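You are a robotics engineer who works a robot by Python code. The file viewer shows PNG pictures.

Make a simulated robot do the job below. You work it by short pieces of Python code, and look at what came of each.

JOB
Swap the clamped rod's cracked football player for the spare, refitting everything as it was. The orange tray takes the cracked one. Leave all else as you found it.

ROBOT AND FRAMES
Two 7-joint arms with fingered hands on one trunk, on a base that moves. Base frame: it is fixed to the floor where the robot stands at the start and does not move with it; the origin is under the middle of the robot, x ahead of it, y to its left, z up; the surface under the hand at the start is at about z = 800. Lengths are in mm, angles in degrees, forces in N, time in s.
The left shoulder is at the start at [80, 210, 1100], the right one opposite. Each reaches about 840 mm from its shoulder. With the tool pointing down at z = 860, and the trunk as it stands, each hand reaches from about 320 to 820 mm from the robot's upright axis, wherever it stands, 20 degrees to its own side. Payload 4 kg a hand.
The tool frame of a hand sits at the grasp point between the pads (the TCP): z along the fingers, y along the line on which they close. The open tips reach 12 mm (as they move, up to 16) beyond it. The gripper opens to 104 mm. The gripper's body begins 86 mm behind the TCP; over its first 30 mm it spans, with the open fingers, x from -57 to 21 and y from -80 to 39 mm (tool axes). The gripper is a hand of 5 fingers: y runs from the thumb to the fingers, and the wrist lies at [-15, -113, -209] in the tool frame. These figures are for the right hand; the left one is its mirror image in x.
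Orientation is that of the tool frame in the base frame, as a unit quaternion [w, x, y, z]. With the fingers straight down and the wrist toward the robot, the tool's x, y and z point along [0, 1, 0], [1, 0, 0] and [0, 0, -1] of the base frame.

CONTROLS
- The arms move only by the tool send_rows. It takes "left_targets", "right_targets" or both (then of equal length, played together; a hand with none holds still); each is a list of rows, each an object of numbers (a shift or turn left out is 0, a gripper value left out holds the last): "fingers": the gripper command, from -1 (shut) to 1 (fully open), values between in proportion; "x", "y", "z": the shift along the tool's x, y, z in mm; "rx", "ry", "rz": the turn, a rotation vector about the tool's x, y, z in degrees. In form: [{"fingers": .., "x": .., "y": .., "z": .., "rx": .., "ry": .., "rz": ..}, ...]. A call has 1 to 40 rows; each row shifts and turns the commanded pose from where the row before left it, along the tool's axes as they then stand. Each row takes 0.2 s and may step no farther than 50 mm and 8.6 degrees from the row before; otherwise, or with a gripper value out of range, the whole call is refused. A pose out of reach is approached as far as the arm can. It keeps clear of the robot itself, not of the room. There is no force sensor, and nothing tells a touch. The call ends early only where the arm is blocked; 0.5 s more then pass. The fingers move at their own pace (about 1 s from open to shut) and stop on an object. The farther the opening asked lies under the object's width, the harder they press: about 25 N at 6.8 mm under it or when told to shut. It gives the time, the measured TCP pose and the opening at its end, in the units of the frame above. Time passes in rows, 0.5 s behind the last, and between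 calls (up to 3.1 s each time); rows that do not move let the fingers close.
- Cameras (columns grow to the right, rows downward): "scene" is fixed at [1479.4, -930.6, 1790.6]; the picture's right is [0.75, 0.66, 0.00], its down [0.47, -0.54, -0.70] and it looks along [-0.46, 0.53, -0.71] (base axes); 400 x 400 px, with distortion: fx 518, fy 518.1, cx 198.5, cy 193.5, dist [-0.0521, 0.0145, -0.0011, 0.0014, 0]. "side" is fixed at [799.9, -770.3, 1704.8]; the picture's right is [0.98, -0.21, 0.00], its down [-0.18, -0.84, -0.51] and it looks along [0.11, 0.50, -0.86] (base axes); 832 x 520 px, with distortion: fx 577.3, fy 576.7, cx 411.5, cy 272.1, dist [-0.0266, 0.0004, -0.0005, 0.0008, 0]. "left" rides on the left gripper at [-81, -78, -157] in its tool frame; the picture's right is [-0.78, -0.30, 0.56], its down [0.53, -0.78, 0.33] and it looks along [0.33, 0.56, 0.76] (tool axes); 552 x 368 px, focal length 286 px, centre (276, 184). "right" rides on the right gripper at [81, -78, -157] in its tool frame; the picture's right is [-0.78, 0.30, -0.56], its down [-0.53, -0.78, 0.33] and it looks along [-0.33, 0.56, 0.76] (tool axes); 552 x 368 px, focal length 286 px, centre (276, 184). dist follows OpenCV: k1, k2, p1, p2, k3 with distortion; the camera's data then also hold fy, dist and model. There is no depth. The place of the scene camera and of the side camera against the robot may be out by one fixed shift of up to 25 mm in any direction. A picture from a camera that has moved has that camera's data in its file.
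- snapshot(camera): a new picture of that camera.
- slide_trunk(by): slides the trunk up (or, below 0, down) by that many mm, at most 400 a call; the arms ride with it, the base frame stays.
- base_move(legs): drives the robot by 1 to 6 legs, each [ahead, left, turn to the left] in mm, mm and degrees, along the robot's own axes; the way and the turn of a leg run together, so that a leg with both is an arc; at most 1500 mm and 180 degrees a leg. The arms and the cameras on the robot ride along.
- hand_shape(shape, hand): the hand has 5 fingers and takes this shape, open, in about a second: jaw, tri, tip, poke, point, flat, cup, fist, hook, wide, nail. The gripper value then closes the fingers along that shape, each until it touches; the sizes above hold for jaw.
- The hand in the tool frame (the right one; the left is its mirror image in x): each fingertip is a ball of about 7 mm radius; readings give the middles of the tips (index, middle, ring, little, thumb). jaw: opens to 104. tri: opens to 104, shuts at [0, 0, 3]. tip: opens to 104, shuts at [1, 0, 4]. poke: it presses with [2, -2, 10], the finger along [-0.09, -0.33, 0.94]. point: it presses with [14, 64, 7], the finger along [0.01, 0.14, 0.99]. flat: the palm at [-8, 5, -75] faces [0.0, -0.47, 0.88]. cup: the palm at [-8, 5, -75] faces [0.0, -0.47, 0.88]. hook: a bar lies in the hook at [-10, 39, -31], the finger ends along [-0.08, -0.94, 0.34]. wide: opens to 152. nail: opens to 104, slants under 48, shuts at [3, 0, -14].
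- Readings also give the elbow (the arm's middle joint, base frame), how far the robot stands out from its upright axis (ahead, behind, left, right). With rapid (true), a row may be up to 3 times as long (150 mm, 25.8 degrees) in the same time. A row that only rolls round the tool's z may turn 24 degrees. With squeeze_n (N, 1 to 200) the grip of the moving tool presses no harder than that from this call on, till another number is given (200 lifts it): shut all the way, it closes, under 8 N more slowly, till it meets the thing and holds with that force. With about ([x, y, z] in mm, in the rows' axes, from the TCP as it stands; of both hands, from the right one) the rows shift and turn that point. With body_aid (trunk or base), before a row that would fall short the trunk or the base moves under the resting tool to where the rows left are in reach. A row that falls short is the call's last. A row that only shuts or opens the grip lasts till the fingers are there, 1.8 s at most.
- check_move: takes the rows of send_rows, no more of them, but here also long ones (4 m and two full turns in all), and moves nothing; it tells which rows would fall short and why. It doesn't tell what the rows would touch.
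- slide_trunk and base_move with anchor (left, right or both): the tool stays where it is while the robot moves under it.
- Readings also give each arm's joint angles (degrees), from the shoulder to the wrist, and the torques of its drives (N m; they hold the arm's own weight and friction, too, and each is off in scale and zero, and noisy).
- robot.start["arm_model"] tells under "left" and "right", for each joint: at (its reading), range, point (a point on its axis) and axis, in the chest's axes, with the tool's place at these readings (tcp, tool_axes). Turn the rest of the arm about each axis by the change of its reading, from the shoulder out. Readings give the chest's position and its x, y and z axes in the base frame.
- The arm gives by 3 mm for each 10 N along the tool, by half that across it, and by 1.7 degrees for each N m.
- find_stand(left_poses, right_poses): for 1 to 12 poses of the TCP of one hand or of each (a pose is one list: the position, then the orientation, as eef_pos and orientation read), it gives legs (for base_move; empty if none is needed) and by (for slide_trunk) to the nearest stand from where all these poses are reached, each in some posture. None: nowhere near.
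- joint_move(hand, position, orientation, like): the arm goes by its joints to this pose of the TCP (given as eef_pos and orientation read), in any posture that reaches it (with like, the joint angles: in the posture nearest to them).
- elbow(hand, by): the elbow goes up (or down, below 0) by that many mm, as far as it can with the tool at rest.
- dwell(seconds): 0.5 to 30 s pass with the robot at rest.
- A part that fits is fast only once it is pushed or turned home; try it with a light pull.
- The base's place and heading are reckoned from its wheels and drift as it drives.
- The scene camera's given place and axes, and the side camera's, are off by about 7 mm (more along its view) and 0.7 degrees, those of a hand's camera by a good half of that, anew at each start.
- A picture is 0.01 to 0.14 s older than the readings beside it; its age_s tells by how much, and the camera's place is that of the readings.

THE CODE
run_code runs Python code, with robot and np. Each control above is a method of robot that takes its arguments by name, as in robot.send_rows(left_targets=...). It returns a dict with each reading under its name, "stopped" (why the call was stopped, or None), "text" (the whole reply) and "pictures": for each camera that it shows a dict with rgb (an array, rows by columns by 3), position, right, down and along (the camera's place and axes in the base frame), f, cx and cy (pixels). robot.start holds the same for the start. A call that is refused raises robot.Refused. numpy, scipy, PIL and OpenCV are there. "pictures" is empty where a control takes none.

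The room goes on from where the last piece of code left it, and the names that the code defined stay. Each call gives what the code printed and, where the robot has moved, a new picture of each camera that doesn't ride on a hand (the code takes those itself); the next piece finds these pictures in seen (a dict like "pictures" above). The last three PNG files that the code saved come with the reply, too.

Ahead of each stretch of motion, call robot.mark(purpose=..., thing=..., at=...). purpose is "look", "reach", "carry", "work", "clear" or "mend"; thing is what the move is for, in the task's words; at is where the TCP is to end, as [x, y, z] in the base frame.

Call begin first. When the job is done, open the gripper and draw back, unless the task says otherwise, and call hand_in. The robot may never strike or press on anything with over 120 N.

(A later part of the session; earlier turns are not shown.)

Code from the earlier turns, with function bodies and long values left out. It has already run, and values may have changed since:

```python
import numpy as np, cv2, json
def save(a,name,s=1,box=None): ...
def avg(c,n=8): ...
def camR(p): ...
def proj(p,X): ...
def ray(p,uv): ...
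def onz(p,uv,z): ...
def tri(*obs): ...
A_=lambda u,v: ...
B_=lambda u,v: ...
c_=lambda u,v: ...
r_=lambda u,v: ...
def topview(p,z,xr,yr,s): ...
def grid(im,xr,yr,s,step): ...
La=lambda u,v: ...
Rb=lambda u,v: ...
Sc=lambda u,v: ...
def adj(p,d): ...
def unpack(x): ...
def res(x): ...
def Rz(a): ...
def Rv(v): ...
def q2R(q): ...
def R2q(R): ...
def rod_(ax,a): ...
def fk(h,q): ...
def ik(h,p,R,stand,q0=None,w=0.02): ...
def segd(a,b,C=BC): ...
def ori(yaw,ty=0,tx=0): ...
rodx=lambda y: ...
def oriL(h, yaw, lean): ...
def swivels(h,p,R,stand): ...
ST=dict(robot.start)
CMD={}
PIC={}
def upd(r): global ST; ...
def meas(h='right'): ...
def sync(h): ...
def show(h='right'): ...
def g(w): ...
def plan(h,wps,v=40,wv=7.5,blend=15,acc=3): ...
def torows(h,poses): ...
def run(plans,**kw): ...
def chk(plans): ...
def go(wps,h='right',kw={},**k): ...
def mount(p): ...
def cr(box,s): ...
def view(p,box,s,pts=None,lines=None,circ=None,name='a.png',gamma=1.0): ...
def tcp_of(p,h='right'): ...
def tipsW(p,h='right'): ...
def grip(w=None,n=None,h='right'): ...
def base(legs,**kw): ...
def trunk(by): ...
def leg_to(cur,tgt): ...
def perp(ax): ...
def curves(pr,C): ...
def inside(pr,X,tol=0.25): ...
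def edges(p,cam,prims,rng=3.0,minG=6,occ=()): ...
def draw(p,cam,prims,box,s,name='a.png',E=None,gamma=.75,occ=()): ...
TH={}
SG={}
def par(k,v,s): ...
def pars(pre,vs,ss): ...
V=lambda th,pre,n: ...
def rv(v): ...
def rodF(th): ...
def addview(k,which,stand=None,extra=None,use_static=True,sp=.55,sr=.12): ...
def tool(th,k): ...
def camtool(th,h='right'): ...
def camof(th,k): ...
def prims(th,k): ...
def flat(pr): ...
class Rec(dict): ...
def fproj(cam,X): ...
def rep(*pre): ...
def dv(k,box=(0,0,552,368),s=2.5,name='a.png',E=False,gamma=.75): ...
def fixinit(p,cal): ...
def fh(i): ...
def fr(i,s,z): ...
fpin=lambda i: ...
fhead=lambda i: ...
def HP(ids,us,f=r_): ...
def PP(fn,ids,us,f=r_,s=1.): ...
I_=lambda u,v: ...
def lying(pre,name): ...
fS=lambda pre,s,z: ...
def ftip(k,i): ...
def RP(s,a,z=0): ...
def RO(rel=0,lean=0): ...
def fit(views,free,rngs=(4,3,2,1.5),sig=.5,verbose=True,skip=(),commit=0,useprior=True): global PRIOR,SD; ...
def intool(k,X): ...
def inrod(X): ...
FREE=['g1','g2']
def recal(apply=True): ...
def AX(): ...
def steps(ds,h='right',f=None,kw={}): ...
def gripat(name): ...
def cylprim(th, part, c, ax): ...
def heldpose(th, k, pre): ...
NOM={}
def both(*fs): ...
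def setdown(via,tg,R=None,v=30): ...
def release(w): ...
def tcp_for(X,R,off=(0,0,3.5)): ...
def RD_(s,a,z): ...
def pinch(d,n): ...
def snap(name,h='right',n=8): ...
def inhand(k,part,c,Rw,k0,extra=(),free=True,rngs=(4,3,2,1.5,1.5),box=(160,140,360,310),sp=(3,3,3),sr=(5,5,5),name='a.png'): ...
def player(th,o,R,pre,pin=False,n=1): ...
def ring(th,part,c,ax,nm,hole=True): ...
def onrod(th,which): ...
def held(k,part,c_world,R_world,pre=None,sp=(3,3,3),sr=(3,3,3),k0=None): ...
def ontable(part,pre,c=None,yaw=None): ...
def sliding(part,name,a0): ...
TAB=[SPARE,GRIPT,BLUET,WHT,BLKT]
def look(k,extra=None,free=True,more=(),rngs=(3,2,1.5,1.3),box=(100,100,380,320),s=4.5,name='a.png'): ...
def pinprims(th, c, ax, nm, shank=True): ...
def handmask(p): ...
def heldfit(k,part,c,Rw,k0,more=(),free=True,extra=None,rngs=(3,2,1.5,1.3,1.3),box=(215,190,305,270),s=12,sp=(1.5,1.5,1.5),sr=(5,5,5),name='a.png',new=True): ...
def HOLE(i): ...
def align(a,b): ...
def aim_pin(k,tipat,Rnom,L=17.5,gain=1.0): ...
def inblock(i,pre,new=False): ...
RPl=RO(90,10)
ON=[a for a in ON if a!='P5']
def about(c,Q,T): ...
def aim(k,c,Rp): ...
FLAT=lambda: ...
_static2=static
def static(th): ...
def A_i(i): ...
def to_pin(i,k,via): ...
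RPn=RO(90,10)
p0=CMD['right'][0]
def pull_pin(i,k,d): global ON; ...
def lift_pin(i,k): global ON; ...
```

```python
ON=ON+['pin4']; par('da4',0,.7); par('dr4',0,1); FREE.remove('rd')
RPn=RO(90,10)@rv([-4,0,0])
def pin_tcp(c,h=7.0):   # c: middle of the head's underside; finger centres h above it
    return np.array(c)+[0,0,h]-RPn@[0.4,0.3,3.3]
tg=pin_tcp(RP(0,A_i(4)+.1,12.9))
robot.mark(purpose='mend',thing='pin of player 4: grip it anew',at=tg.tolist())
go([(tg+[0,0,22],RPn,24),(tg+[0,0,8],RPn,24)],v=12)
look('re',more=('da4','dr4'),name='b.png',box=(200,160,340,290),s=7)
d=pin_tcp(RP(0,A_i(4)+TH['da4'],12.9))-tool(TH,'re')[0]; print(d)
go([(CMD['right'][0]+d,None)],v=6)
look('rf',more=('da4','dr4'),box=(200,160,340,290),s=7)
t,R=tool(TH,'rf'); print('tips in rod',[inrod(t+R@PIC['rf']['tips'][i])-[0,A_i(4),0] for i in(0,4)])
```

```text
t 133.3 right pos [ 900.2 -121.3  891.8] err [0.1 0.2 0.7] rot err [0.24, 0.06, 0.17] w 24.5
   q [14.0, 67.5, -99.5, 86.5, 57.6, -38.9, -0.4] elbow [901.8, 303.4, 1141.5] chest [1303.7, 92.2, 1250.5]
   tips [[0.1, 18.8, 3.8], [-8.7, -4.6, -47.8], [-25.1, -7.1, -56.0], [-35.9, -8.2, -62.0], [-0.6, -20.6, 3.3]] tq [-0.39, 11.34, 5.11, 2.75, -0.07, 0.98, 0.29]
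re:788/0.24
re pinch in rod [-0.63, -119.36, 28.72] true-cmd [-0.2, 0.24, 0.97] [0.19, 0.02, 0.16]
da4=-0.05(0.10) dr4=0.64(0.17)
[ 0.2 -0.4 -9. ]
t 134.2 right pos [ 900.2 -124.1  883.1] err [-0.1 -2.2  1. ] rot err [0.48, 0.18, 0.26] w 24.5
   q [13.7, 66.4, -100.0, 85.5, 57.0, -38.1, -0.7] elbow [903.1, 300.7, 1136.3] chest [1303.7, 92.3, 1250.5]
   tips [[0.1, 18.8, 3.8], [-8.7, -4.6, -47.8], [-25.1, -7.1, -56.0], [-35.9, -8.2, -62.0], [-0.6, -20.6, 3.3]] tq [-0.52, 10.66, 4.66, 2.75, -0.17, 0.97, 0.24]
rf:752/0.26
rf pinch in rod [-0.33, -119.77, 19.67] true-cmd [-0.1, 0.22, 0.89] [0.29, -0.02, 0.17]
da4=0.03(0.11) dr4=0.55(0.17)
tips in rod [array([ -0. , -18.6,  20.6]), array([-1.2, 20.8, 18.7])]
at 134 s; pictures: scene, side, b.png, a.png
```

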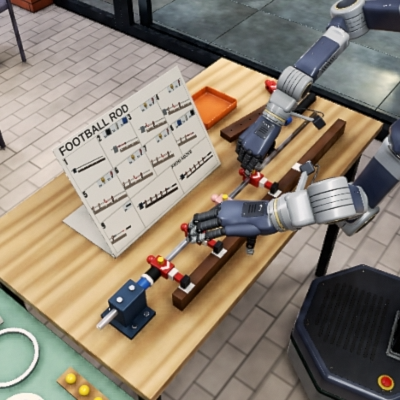

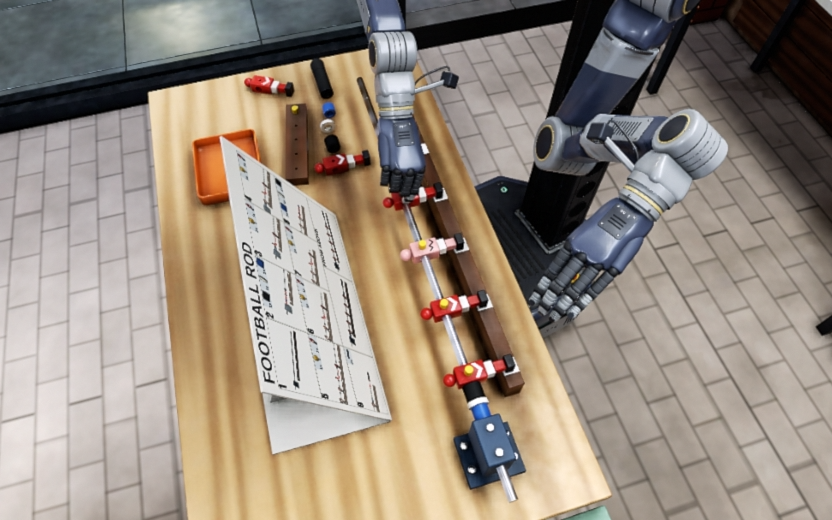

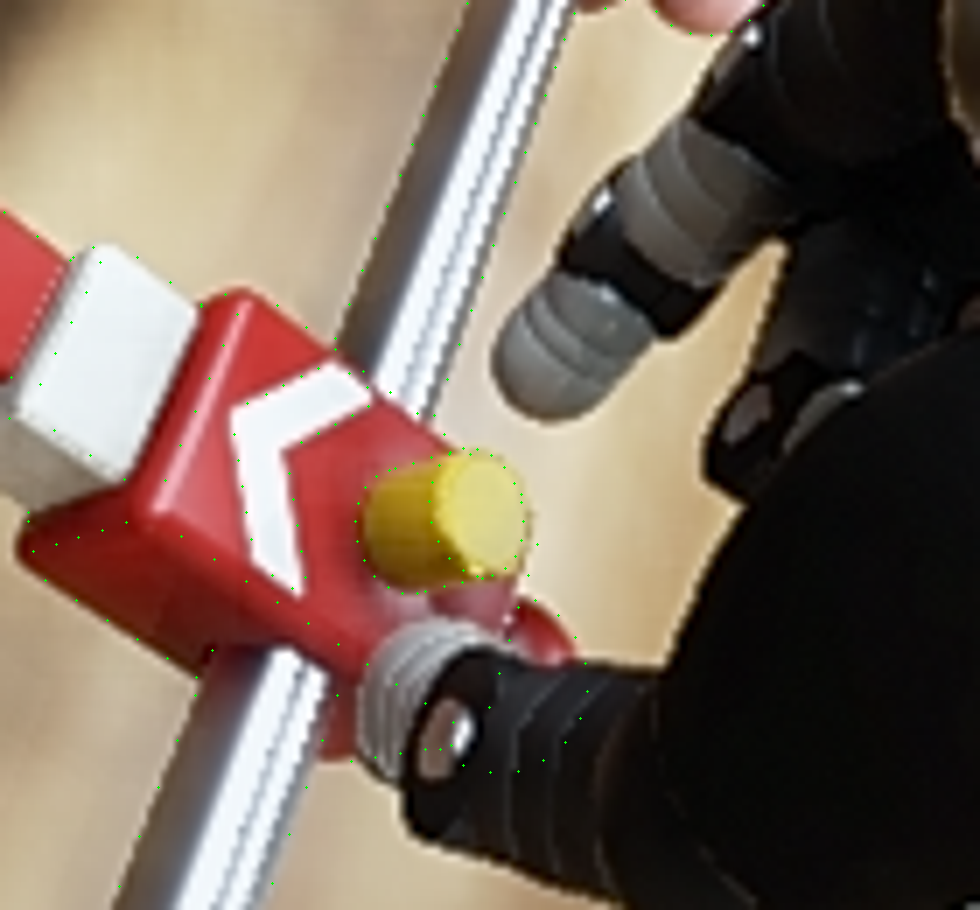

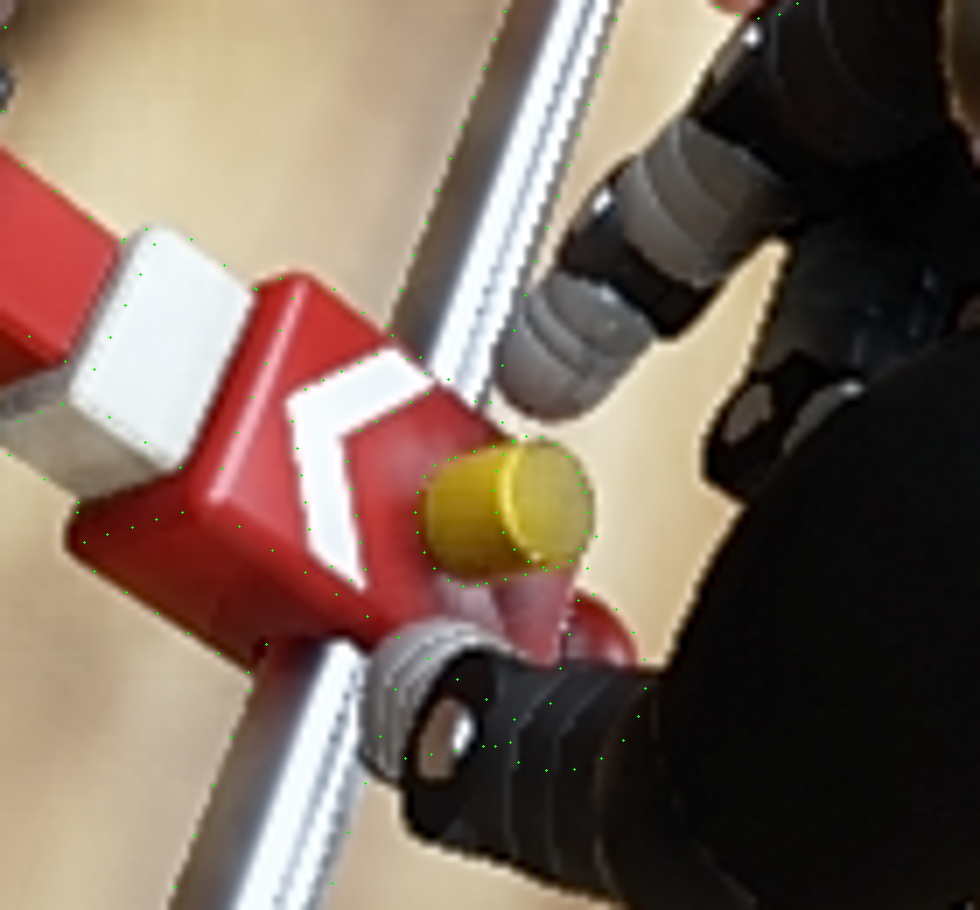

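```python
grip(None,25)
look('rc',free=False,name='b.png',box=(200,160,340,290),s=7); t,R=tool(TH,'rc'); print('tips in rod',[inrod(t+R@PIC['rc']['tips'][i])-[0,A_i(4),0] for i in(0,4)])
robot.mark(purpose='work',thing='pin of player 4: pull it out',at=(CMD['right'][0]+[0,0,34]).tolist())
steps([[0,0,d] for d in(1,1.5,2,2.5,3)])
p=snap('rg'); view(p,(200,160,340,290),7,gamma=.7)
```

```text
t 135.5 right pos [ 901.5 -122.2  884.3] err [ 1.2 -0.3  2.2] rot err [0.47, 0.18, 0.14] w 11.1
   q [13.7, 66.5, -99.9, 85.6, 56.9, -38.3, -0.5] elbow [903.1, 300.7, 1136.3] chest [1304.1, 92.5, 1250.5]
   tips [[1.2, 8.7, 3.1], [-8.6, -3.6, -50.4], [-25.4, -7.4, -59.8], [-36.1, -7.3, -66.2], [-0.3, -11.5, 2.5]] tq [-0.18, 10.94, 3.6, 2.33, -0.04, 0.6, 0.24]
rc:718/0.25
rc pinch in rod [0.29, -119.79, 21.19] true-cmd [0.53, 0.19, 2.4] [0.38, 0.16, 0.06]
tips in rod [array([ 1.7, -8.5, 21.9]), array([ 0. , 11.7, 21.5])]
t 137.0 right pos [ 901.2 -123.1  892. ] err [ 0.9 -1.2 -0.1] rot err [0.24, 0.06, 0.17] w 10.2
   q [13.9, 67.2, -99.2, 86.6, 57.3, -39.2, -0.3] elbow [901.7, 301.3, 1138.3] chest [1303.7, 92.3, 1250.6]
   tips [[1.2, 8.7, 3.1], [-7.8, -2.3, -57.1], [-25.0, -4.8, -65.8], [-36.9, -6.3, -69.9], [-0.3, -11.5, 2.5]] tq [-0.97, 12.17, 5.82, 3.0, -0.01, 1.14, 0.25]
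at 137 s; pictures: scene, side, b.png, a.png
```

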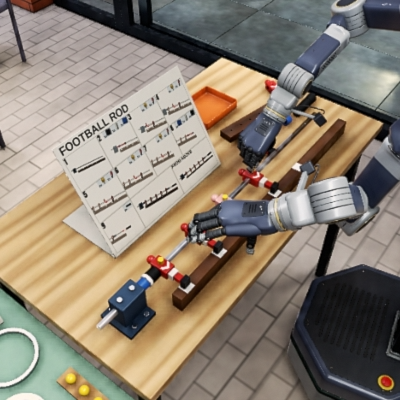

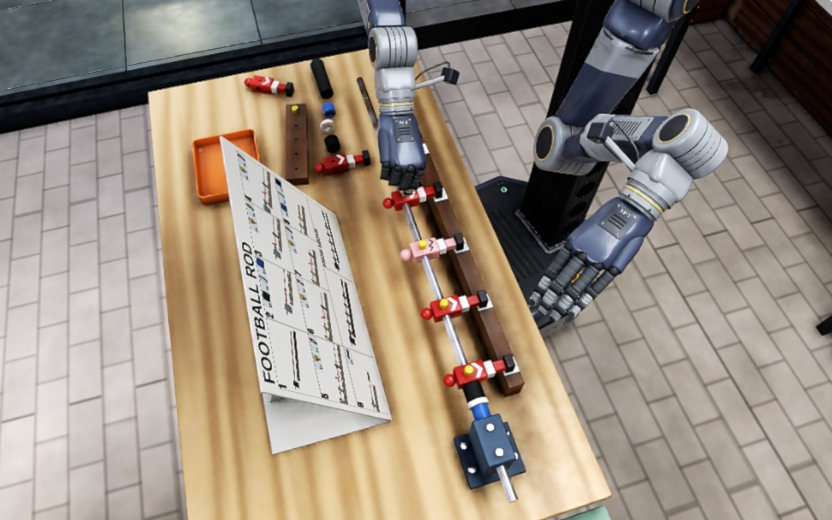

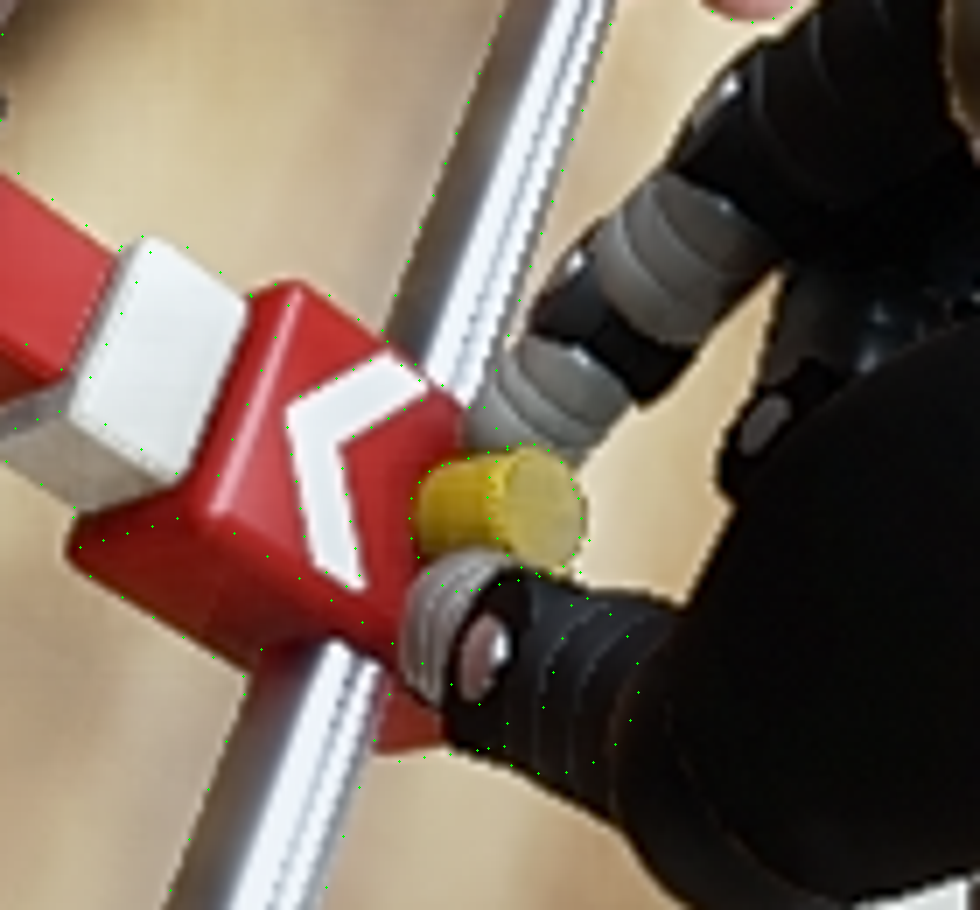

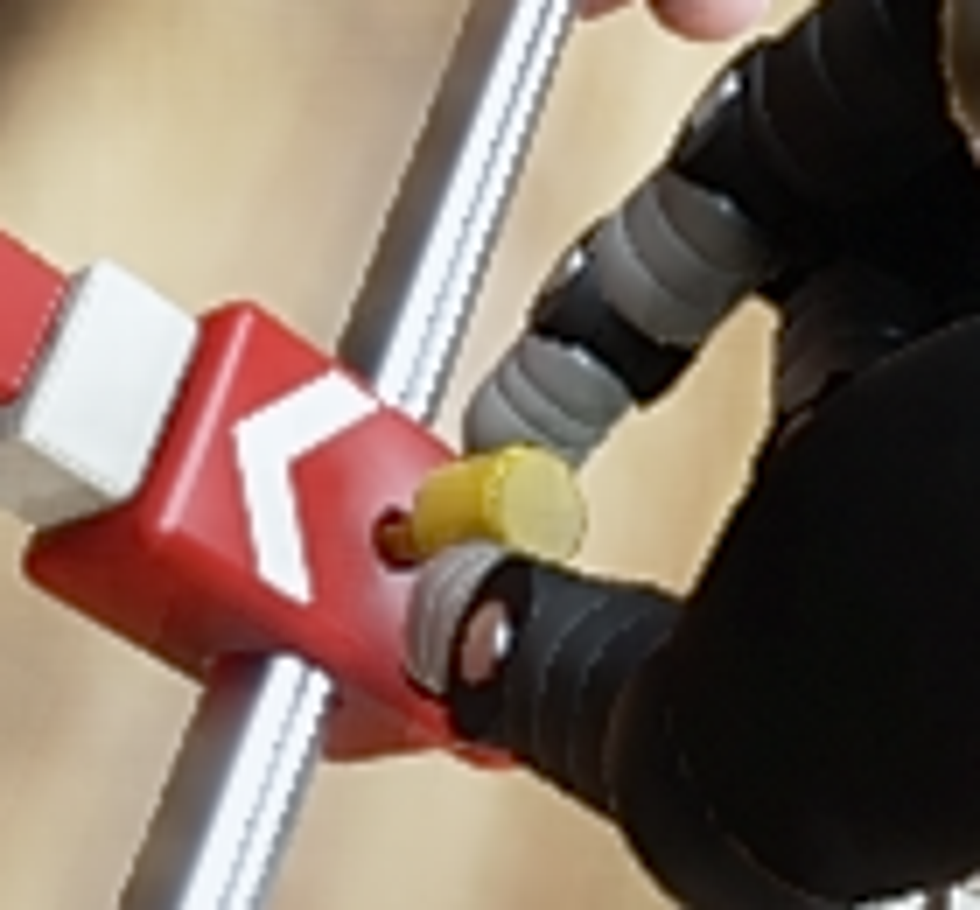

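```python
PL=18.7
def aim_pin(k,tipat,Rnom,L=PL,gain=1.0):
    x=V(TH,'h_%s_'%k,6); ax=(NOM['h_%s_'%k]@rv(x[3:]*gain))[:,2]; R=align(Rnom@ax,np.array([0,0,1.]))@Rnom
    axf=(NOM['h_%s_'%k]@rv(x[3:]))[:,2]
    return np.array(tipat)-R@(x[:3]-axf*L),R
ON=[a for a in ON if a!='pin4']
robot.mark(purpose='carry',thing='pin of player 4',at=(HOLE(2)+[0,0,13]).tolist())
hp=intool('rc',RP(0,A_i(4),13)); print(hp)
t_=HOLE(2)+[0,0,PL+5]-RPn@hp; p0=CMD['right'][0]
go([(p0+[0,0,28],None),(p0+[-30,40,40],None),(t_+[12,-15,30],RPn),(t_,RPn)],v=40,blend=10)
c,Rp=heldfit('rh','pin',RP(0,A_i(4),13),rodF(TH)[1],'rc',sp=(1,1,1),sr=(3,3,3),rngs=(4,3,2,1.5,1.3,1.3))
print('tip-hole',c-Rp[:,2]*PL-HOLE(2))
```

```text
[ 1.2 -0.3 11.6]
t 139.8 right pos [731.7 115.5 856.3] err [ 0.6  1.4 -0.9] rot err [0.25, -0.06, 0.17] w 10.3
   q [46.6, 63.7, -94.6, 69.3, 101.7, -48.6, -72.8] elbow [965.3, 444.2, 1117.7] chest [1301.8, 94.4, 1249.0]
   tips [[1.2, 8.7, 3.1], [-7.8, -2.3, -57.1], [-25.0, -4.8, -65.8], [-36.9, -6.3, -69.9], [-0.3, -11.5, 2.5]] tq [-0.61, 12.56, 5.22, 2.89, 0.57, 0.38, 0.26]
rh:668/0.26
h_rh_0=0.66(0.38) h_rh_1=-0.01(0.40) h_rh_2=11.30(0.72) h_rh_3=-1.35(0.75) h_rh_4=1.26(0.83) h_rh_5=0.00(3.00)
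part in rod [-161.64, 121.16, -13.96] rot [-1.6  1.3  0.1] true-cmd [1.6, 0.86, -0.11]
tip-hole [0.7 0.1 5.3]
at 140 s; pictures: scene, side, a.png
```

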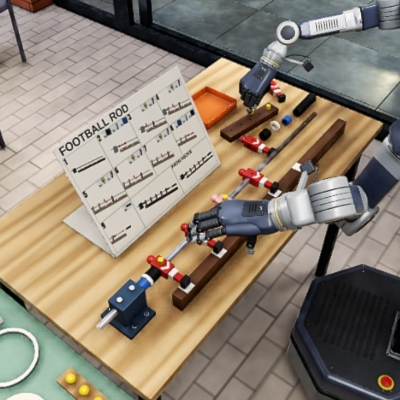

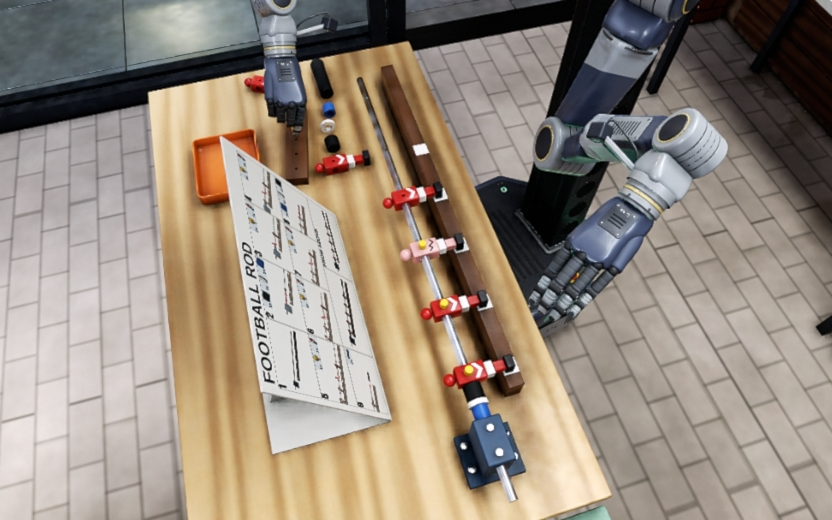

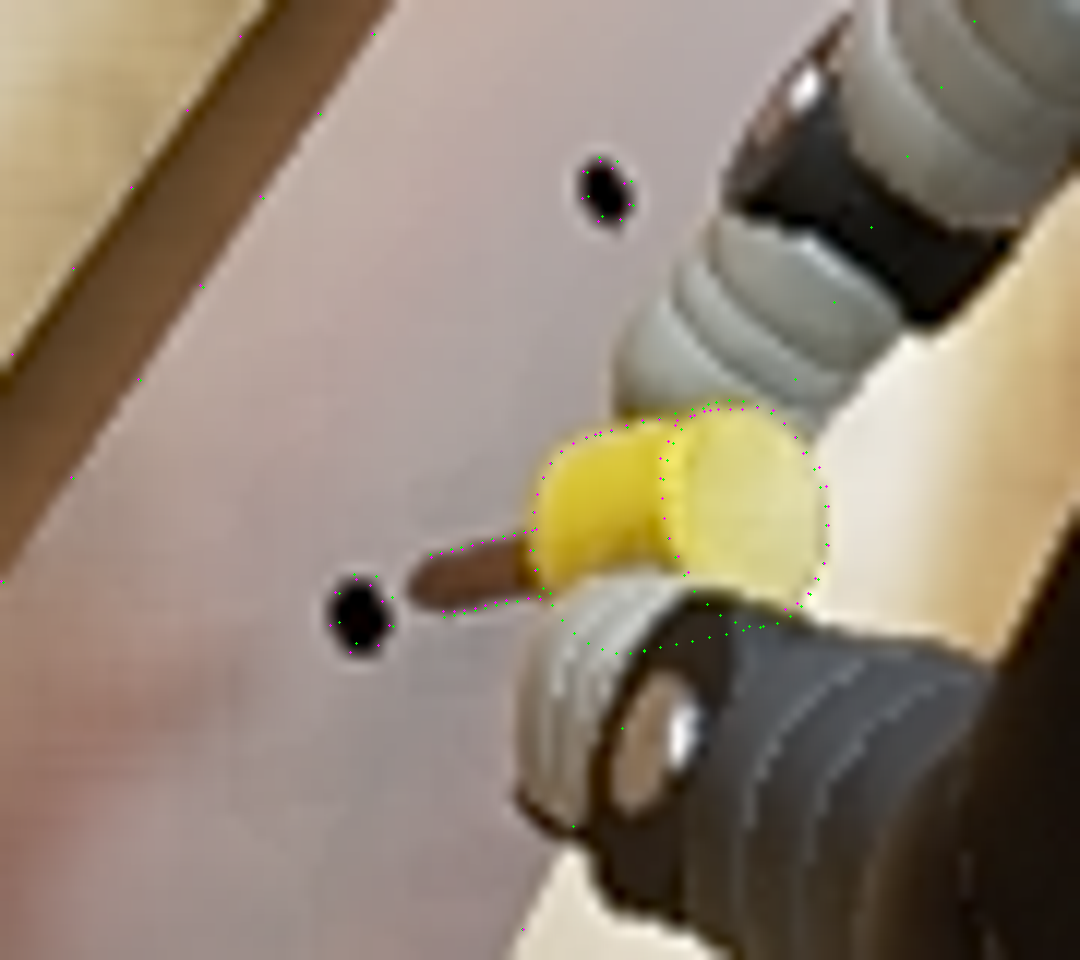

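```python
def blob(k,X,r=5):
    cam=camof(TH,k); u=proj(cam,X)[0]; im=PIC[k]['rgb'].astype(float).sum(2); y,x=np.mgrid[:368,:552]
    for it in range(3):
        m=(x-u[0])**2+(y-u[1])**2<r*r; v=im[m]; lo=v.min(); hi=np.percentile(v,80); w=np.clip((lo+.6*(hi-lo)-v),0,None); u=np.array([(w*x[m]).sum(),(w*y[m]).sum()])/w.sum()
    return onz(cam,u,X[2])
H=blob('rh',HOLE(2),4.2); print('hole seen - model',H-HOLE(2)); e=c-Rp[:,2]*PL-H; print(e)
def insert_block(k,i,e,name):
    steps([[-e[0],-e[1],-.7],[0,0,-2.3],[0,0,-2.5],[0,0,-3],[0,0,-4],[0,0,-5],[0,0,-(e[2]+PL-2-17.5)]])
    cc,RR_=heldpose(TH,k,'h_%s_'%k)
    cc,RR_=heldfit(k+'i','pin',cc,RR_,k,sp=(1,1,1),sr=(3,3,3),free=False,name='b.png'); print('head-hole',cc-HOLE(i))
    if abs((cc-HOLE(i))[2]-2)<3.5 and np.linalg.norm((cc-HOLE(i))[:2])<2:
        p,R=CMD['right']; run({'right':[(p,R,g(12)),(p,R,g(18)),(p,R,g(26))]}); show()
        TAB.append(inblock(i,name,True)); look(k+'j',more=(name+'*',),box=(215,190,305,270),s=12)
insert_block('rh',2,e+[0.1,-.15,0],'Q4')
```

```text
hole seen - model [0.2 0.7 0. ]
[ 0.5 -0.6  5.3]
t 141.6 right pos [730.6 115.8 835. ] err [ 0.   0.9 -0.2] rot err [0.24, 0.06, 0.17] w 10.3
   q [45.7, 61.0, -94.2, 66.2, 101.4, -48.0, -75.9] elbow [968.8, 437.1, 1105.8] chest [1301.6, 94.3, 1248.9]
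   tips [[1.3, 9.7, 2.9], [-7.8, -2.3, -57.1], [-25.0, -4.8, -65.8], [-36.9, -6.3, -69.9], [-1.2, -10.9, 2.2]] tq [-0.3, 11.63, 4.65, 2.79, 0.56, 0.27, 0.21]
rhi:603/0.26
h_rhi_0=0.60(0.38) h_rhi_1=0.31(0.43) h_rhi_2=11.25(0.73) h_rhi_3=-1.68(1.19) h_rhi_4=0.39(0.91) h_rhi_5=0.00(3.00)
part in rod [-163.54, 121.22, -35.16] rot [-3.3  1.8  0.1] true-cmd [0.32, 0.41, 0.62]
head-hole [-0.8  0.6  2.8]
t 143.1 right pos [730.8 115.7 835.3] err [0.2 0.8 0.1] rot err [0.23, 0.06, 0.05] w 25.3
   q [45.7, 61.1, -94.3, 66.3, 101.2, -48.0, -75.7] elbow [968.8, 437.1, 1105.8] chest [1301.8, 94.4, 1249.0]
   tips [[-0.1, 20.2, 4.0], [-9.3, -3.7, -49.9], [-24.4, -7.5, -58.5], [-36.1, -7.5, -62.7], [-1.2, -21.2, 2.5]] tq [-0.45, 11.2, 3.73, 3.18, 0.56, 0.19, 0.26]
rhj:621/0.27
rhj pinch in rod [-162.58, 121.96, -27.25] true-cmd [0.49, 0.31, 0.83] [0.24, 0.27, 0.12]
Q40=-0.74(0.22) Q41=0.64(0.20) Q42=-1.15(0.31)
at 143 s; pictures: scene, side, b.png, a.png
```

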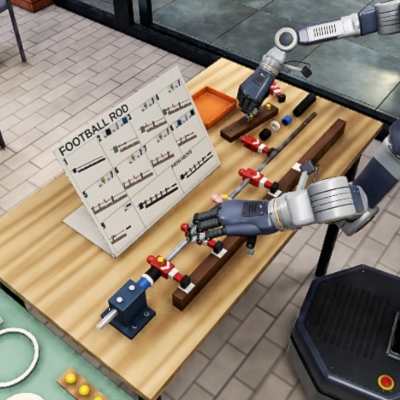

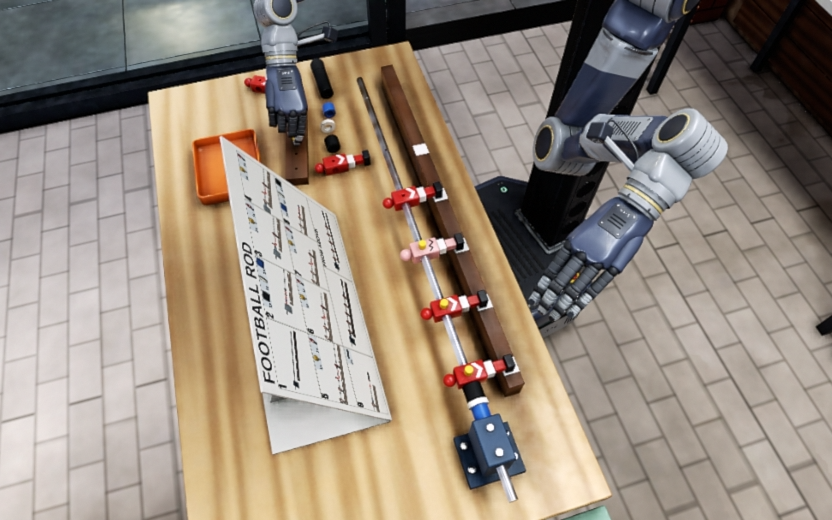

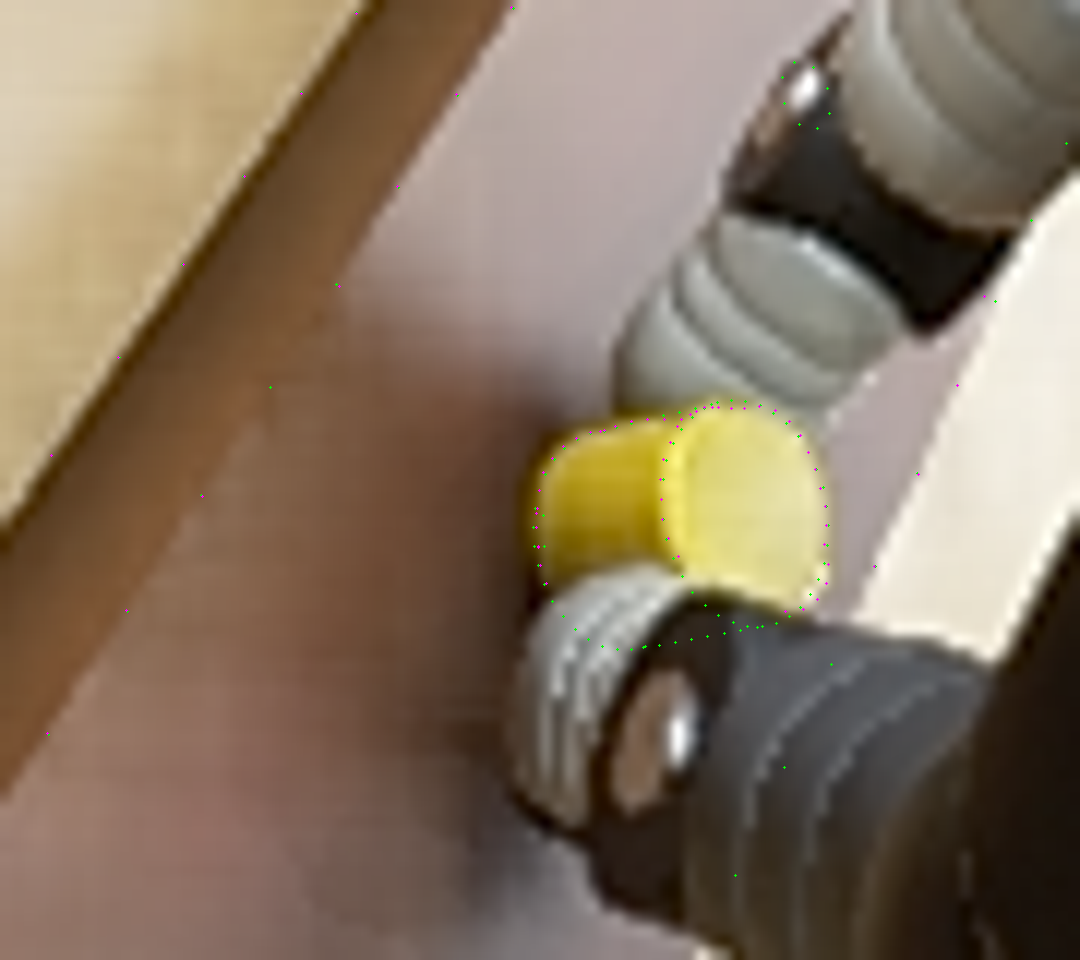

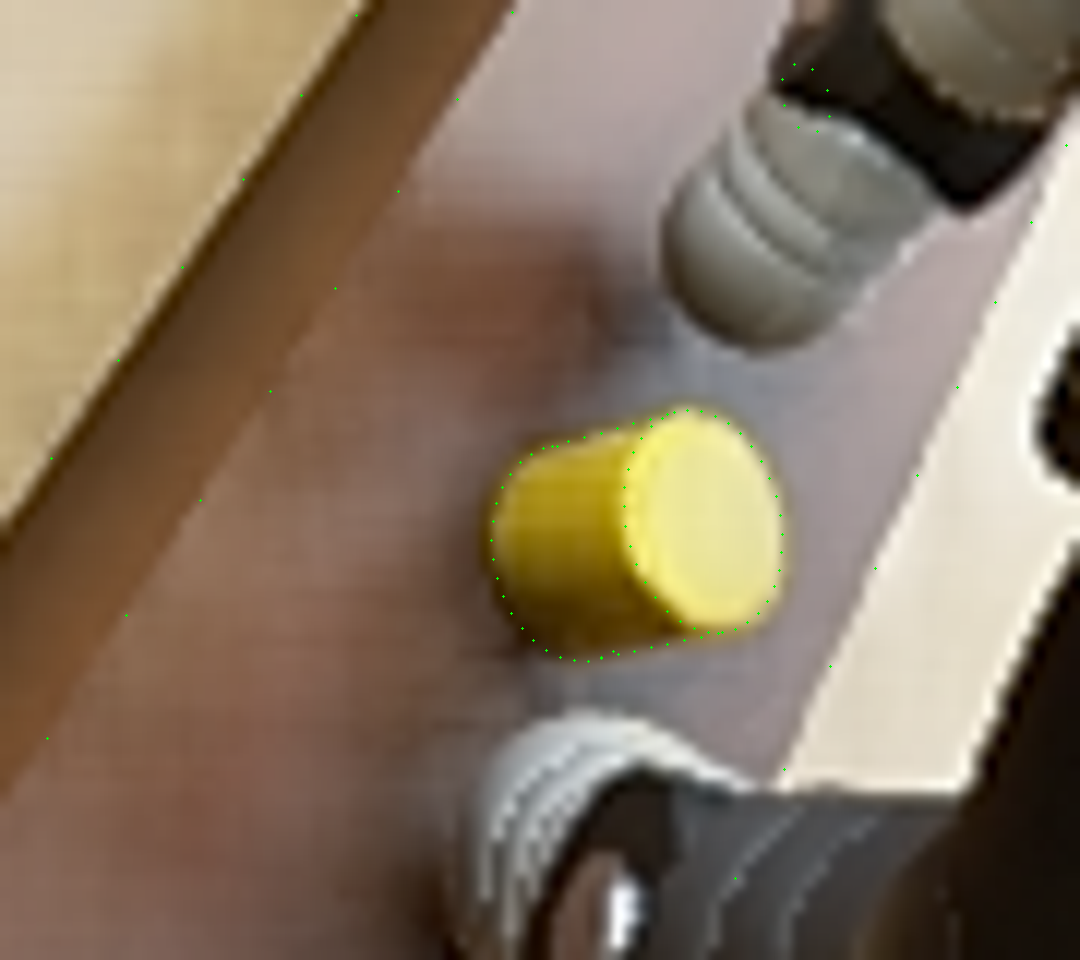

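```python
def to_player(i,k,via):
    tg=tcp_for(RP(18.3,A_i(i)+1.0,0.8),RPl)
    robot.mark(purpose='reach',thing='player %d'%i,at=tg.tolist())
    go(via+[(tg+[0,0,45],RPl,44),(tg+[0,0,22],RPl,44)],v=40)
    look(k+'a',more=('da%d'%i,'dr%d'%i),name=None)
    d=tg-tool(TH,k+'a')[0]+RD_(0,TH['da%d'%i],0); print(d)
    go([(CMD['right'][0]+d,None)],v=12)
    look(k+'b',more=('da%d'%i,'dr%d'%i))
    t,R=tool(TH,k+'b'); return tg+RD_(0,TH['da%d'%i],0)-t
SG['da4']=SG['da3']=1.5
p0=CMD['right'][0]
d=to_player(4,'s',[(p0+[0,0,30],None,34),(p0+[55,-50,70],RPl,44)]); print(d)
```

```text
t 145.7 right pos [ 919.9 -121.3  884.1] err [ 1.1 -0.7 -2. ] rot err [-0.1, 0.21, -0.14] w 42.7
   q [10.6, 68.1, -100.5, 87.7, 53.6, -43.2, 6.8] elbow [901.3, 287.2, 1142.4] chest [1302.8, 92.6, 1250.9]
   tips [[-0.5, 28.4, 4.0], [-9.1, -2.9, -47.0], [-24.6, -6.5, -54.6], [-36.1, -8.0, -62.4], [-0.1, -30.2, 3.5]] tq [0.24, 10.55, 4.98, 3.11, -0.24, 0.9, 0.23]
sa:669/0.21
sa pinch in rod [19.27, -119.51, 21.95] true-cmd [0.97, -0.51, -0.85] [-0.04, 0.06, -0.06]
da4=0.45(0.12) dr4=0.91(0.23)
[ -1.    0.9 -21.2]
t 146.8 right pos [ 918.2 -121.9  863.5] err [ 0.4 -2.2 -1.5] rot err [-0.1, 0.21, -0.14] w 42.7
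   q [10.6, 65.7, -101.6, 85.3, 52.0, -41.0, 5.8] elbow [904.2, 286.5, 1130.6] chest [1303.0, 92.3, 1250.9]
   tips [[-0.5, 28.4, 4.0], [-9.1, -2.9, -47.0], [-24.6, -6.5, -54.6], [-36.1, -8.0, -62.4], [-0.1, -30.2, 3.5]] tq [-0.78, 10.88, 4.96, 3.3, -0.14, 0.88, 0.22]
sb:610/0.22
sb pinch in rod [17.39, -118.96, 1.48] true-cmd [0.06, -0.92, -0.17] [-0.08, 0.05, -0.08]
da4=0.70(0.13) dr4=0.55(0.20)
[ 0.9  0.7 -0.7]
at 147 s; pictures: scene, side, a.png
```

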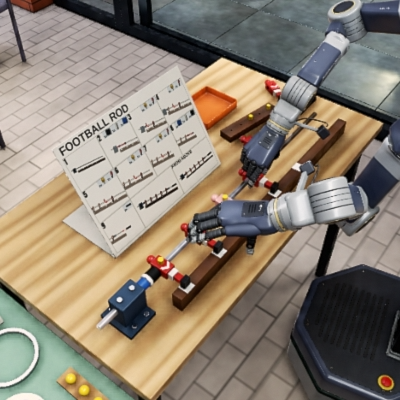

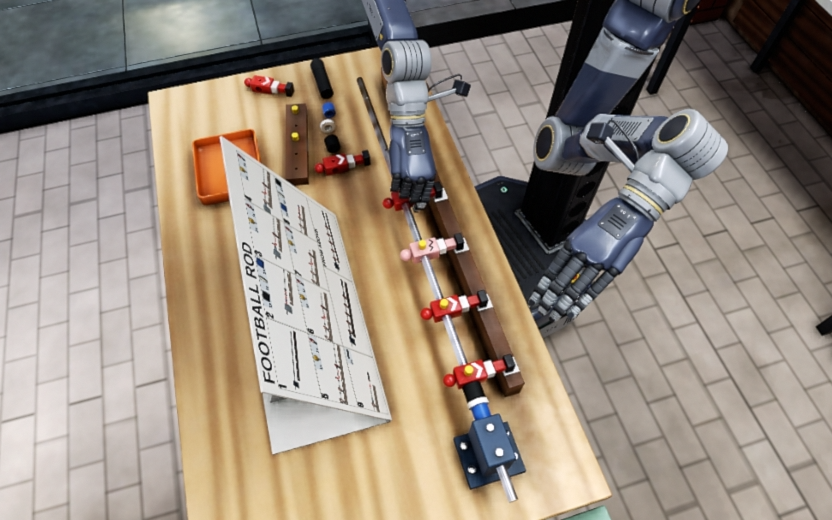

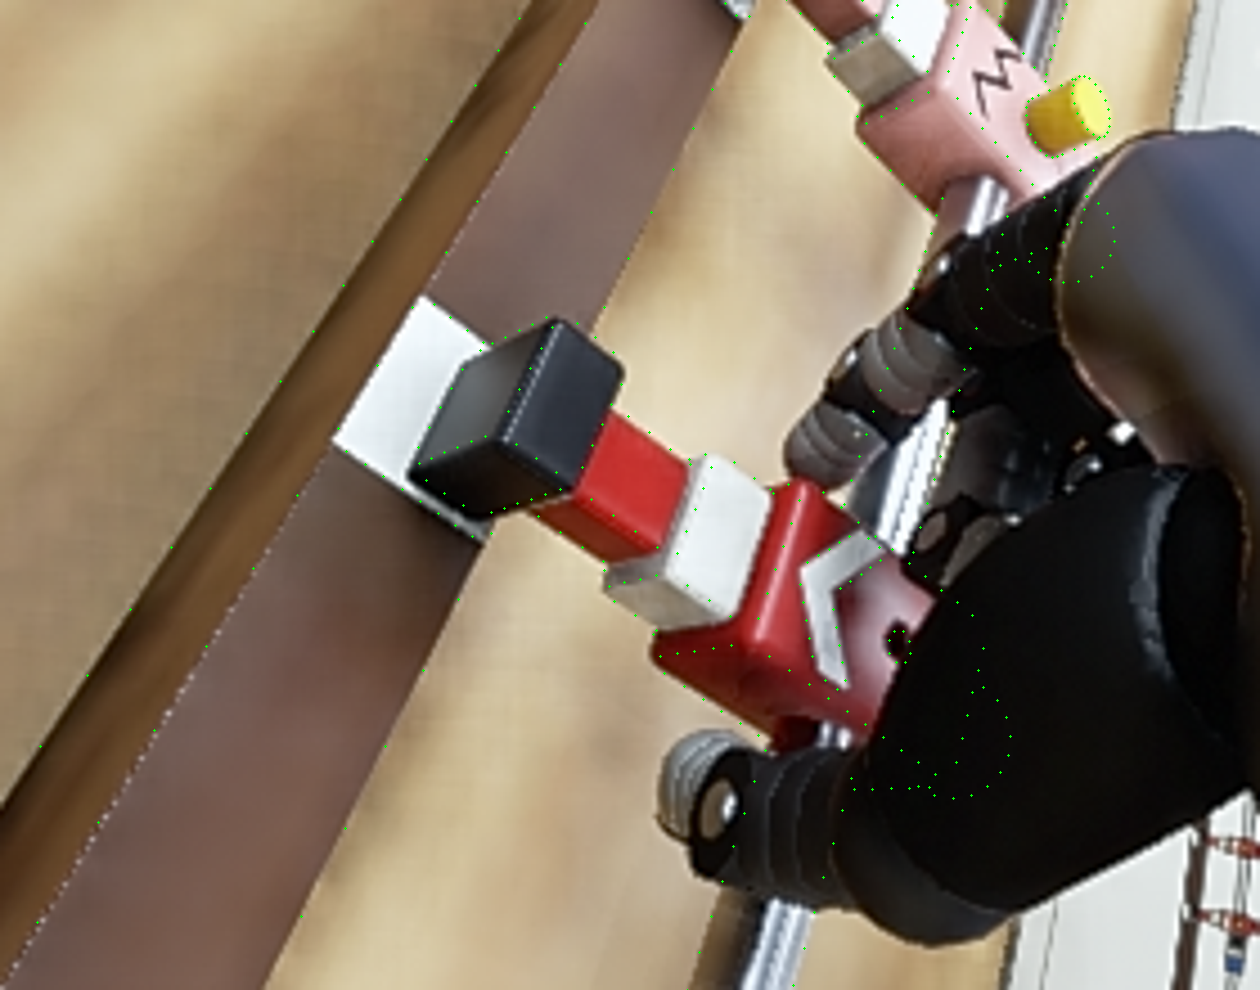

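```python
def take_off(i,k,d,part='player'):
    global ON
    pinch(d,15)
    ON=[a for a in ON if a!='P%d'%i]
    c,Rp=heldfit(k+'c',part,RP(0,A_i(i)+TH['da%d'%i],0),rodF(TH)[1],None,free=False,box=(160,140,330,290),s=7,name='b.png')
    if np.linalg.norm(inrod(c)[[0,2]])>1.5 or not 22<ST['right_gripper_width']<31: print('odd'); return c,Rp
    t_,R_=about(RP(0,0,0),rodF(TH)[1]@rv([0,-1,0])@rodF(TH)[1].T,CMD['right']); L=247-A_i(i)
    robot.mark(purpose='work',thing='player %d: slide it off the rod'%i,at=(t_+AX()*L).tolist())
    go([(t_+AX()*25,R_),(t_+AX()*L,R_)],v=24)
    return heldfit(k+'d',part,c,Rp,k+'c',box=(160,140,330,290),s=7)
c,Rp=take_off(4,'s',RD_(.8,.4,-.5))
```

```text
t 148.5 right pos [ 917.6 -120.5  863.5] err [-1.  -1.2 -1. ] rot err [-0.1, 0.21, -0.14] w 24.9
   q [10.8, 65.5, -101.7, 85.5, 51.9, -41.0, 5.8] elbow [907.0, 289.4, 1130.3] chest [1303.0, 92.3, 1250.9]
   tips [[0.0, 19.0, 3.6], [-9.2, -3.8, -53.3], [-25.5, -6.7, -59.8], [-35.0, -8.7, -67.2], [0.3, -20.6, 2.7]] tq [-0.28, 10.6, 5.11, 3.16, -0.27, 0.86, 0.27]
sc:689/0.25
h_sc_0=-17.15(0.16) h_sc_1=-0.24(0.22) h_sc_2=7.15(0.31) h_sc_3=-0.96(0.55) h_sc_4=-0.33(0.27) h_sc_5=1.38(0.22)
part in rod [0.16, -117.66, 0.15] rot [-1.  -0.4  1.4] true-cmd [-0.44, -0.27, -0.41]
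t 152.6 right pos [908.4 247.  864.8] err [ 0.5 -0.6  0. ] rot err [0.13, -0.17, -0.05] w 24.2
   q [83.1, 82.1, -125.5, 108.4, 106.9, -32.5, -75.3] elbow [1090.5, 563.3, 1218.3] chest [1304.0, 94.0, 1248.9]
   tips [[0.0, 19.0, 3.6], [-8.8, -2.8, -58.2], [-24.8, -4.2, -66.2], [-36.7, -4.8, -71.4], [0.3, -20.6, 2.7]] tq [0.23, 9.27, 4.0, 3.36, 0.48, 0.26, 0.28]
sd:587/0.19
h_sd_0=-17.48(0.14) h_sd_1=-0.54(0.18) h_sd_2=8.13(0.28) h_sd_3=1.72(0.39) h_sd_4=-0.56(0.24) h_sd_5=-0.63(0.17)
part in rod [0.82, 250.37, -0.24] rot [ 0.8 -2.   0.8] true-cmd [0.7, 0.43, 0.11]
at 153 s; pictures: scene, side, b.png, a.png
```

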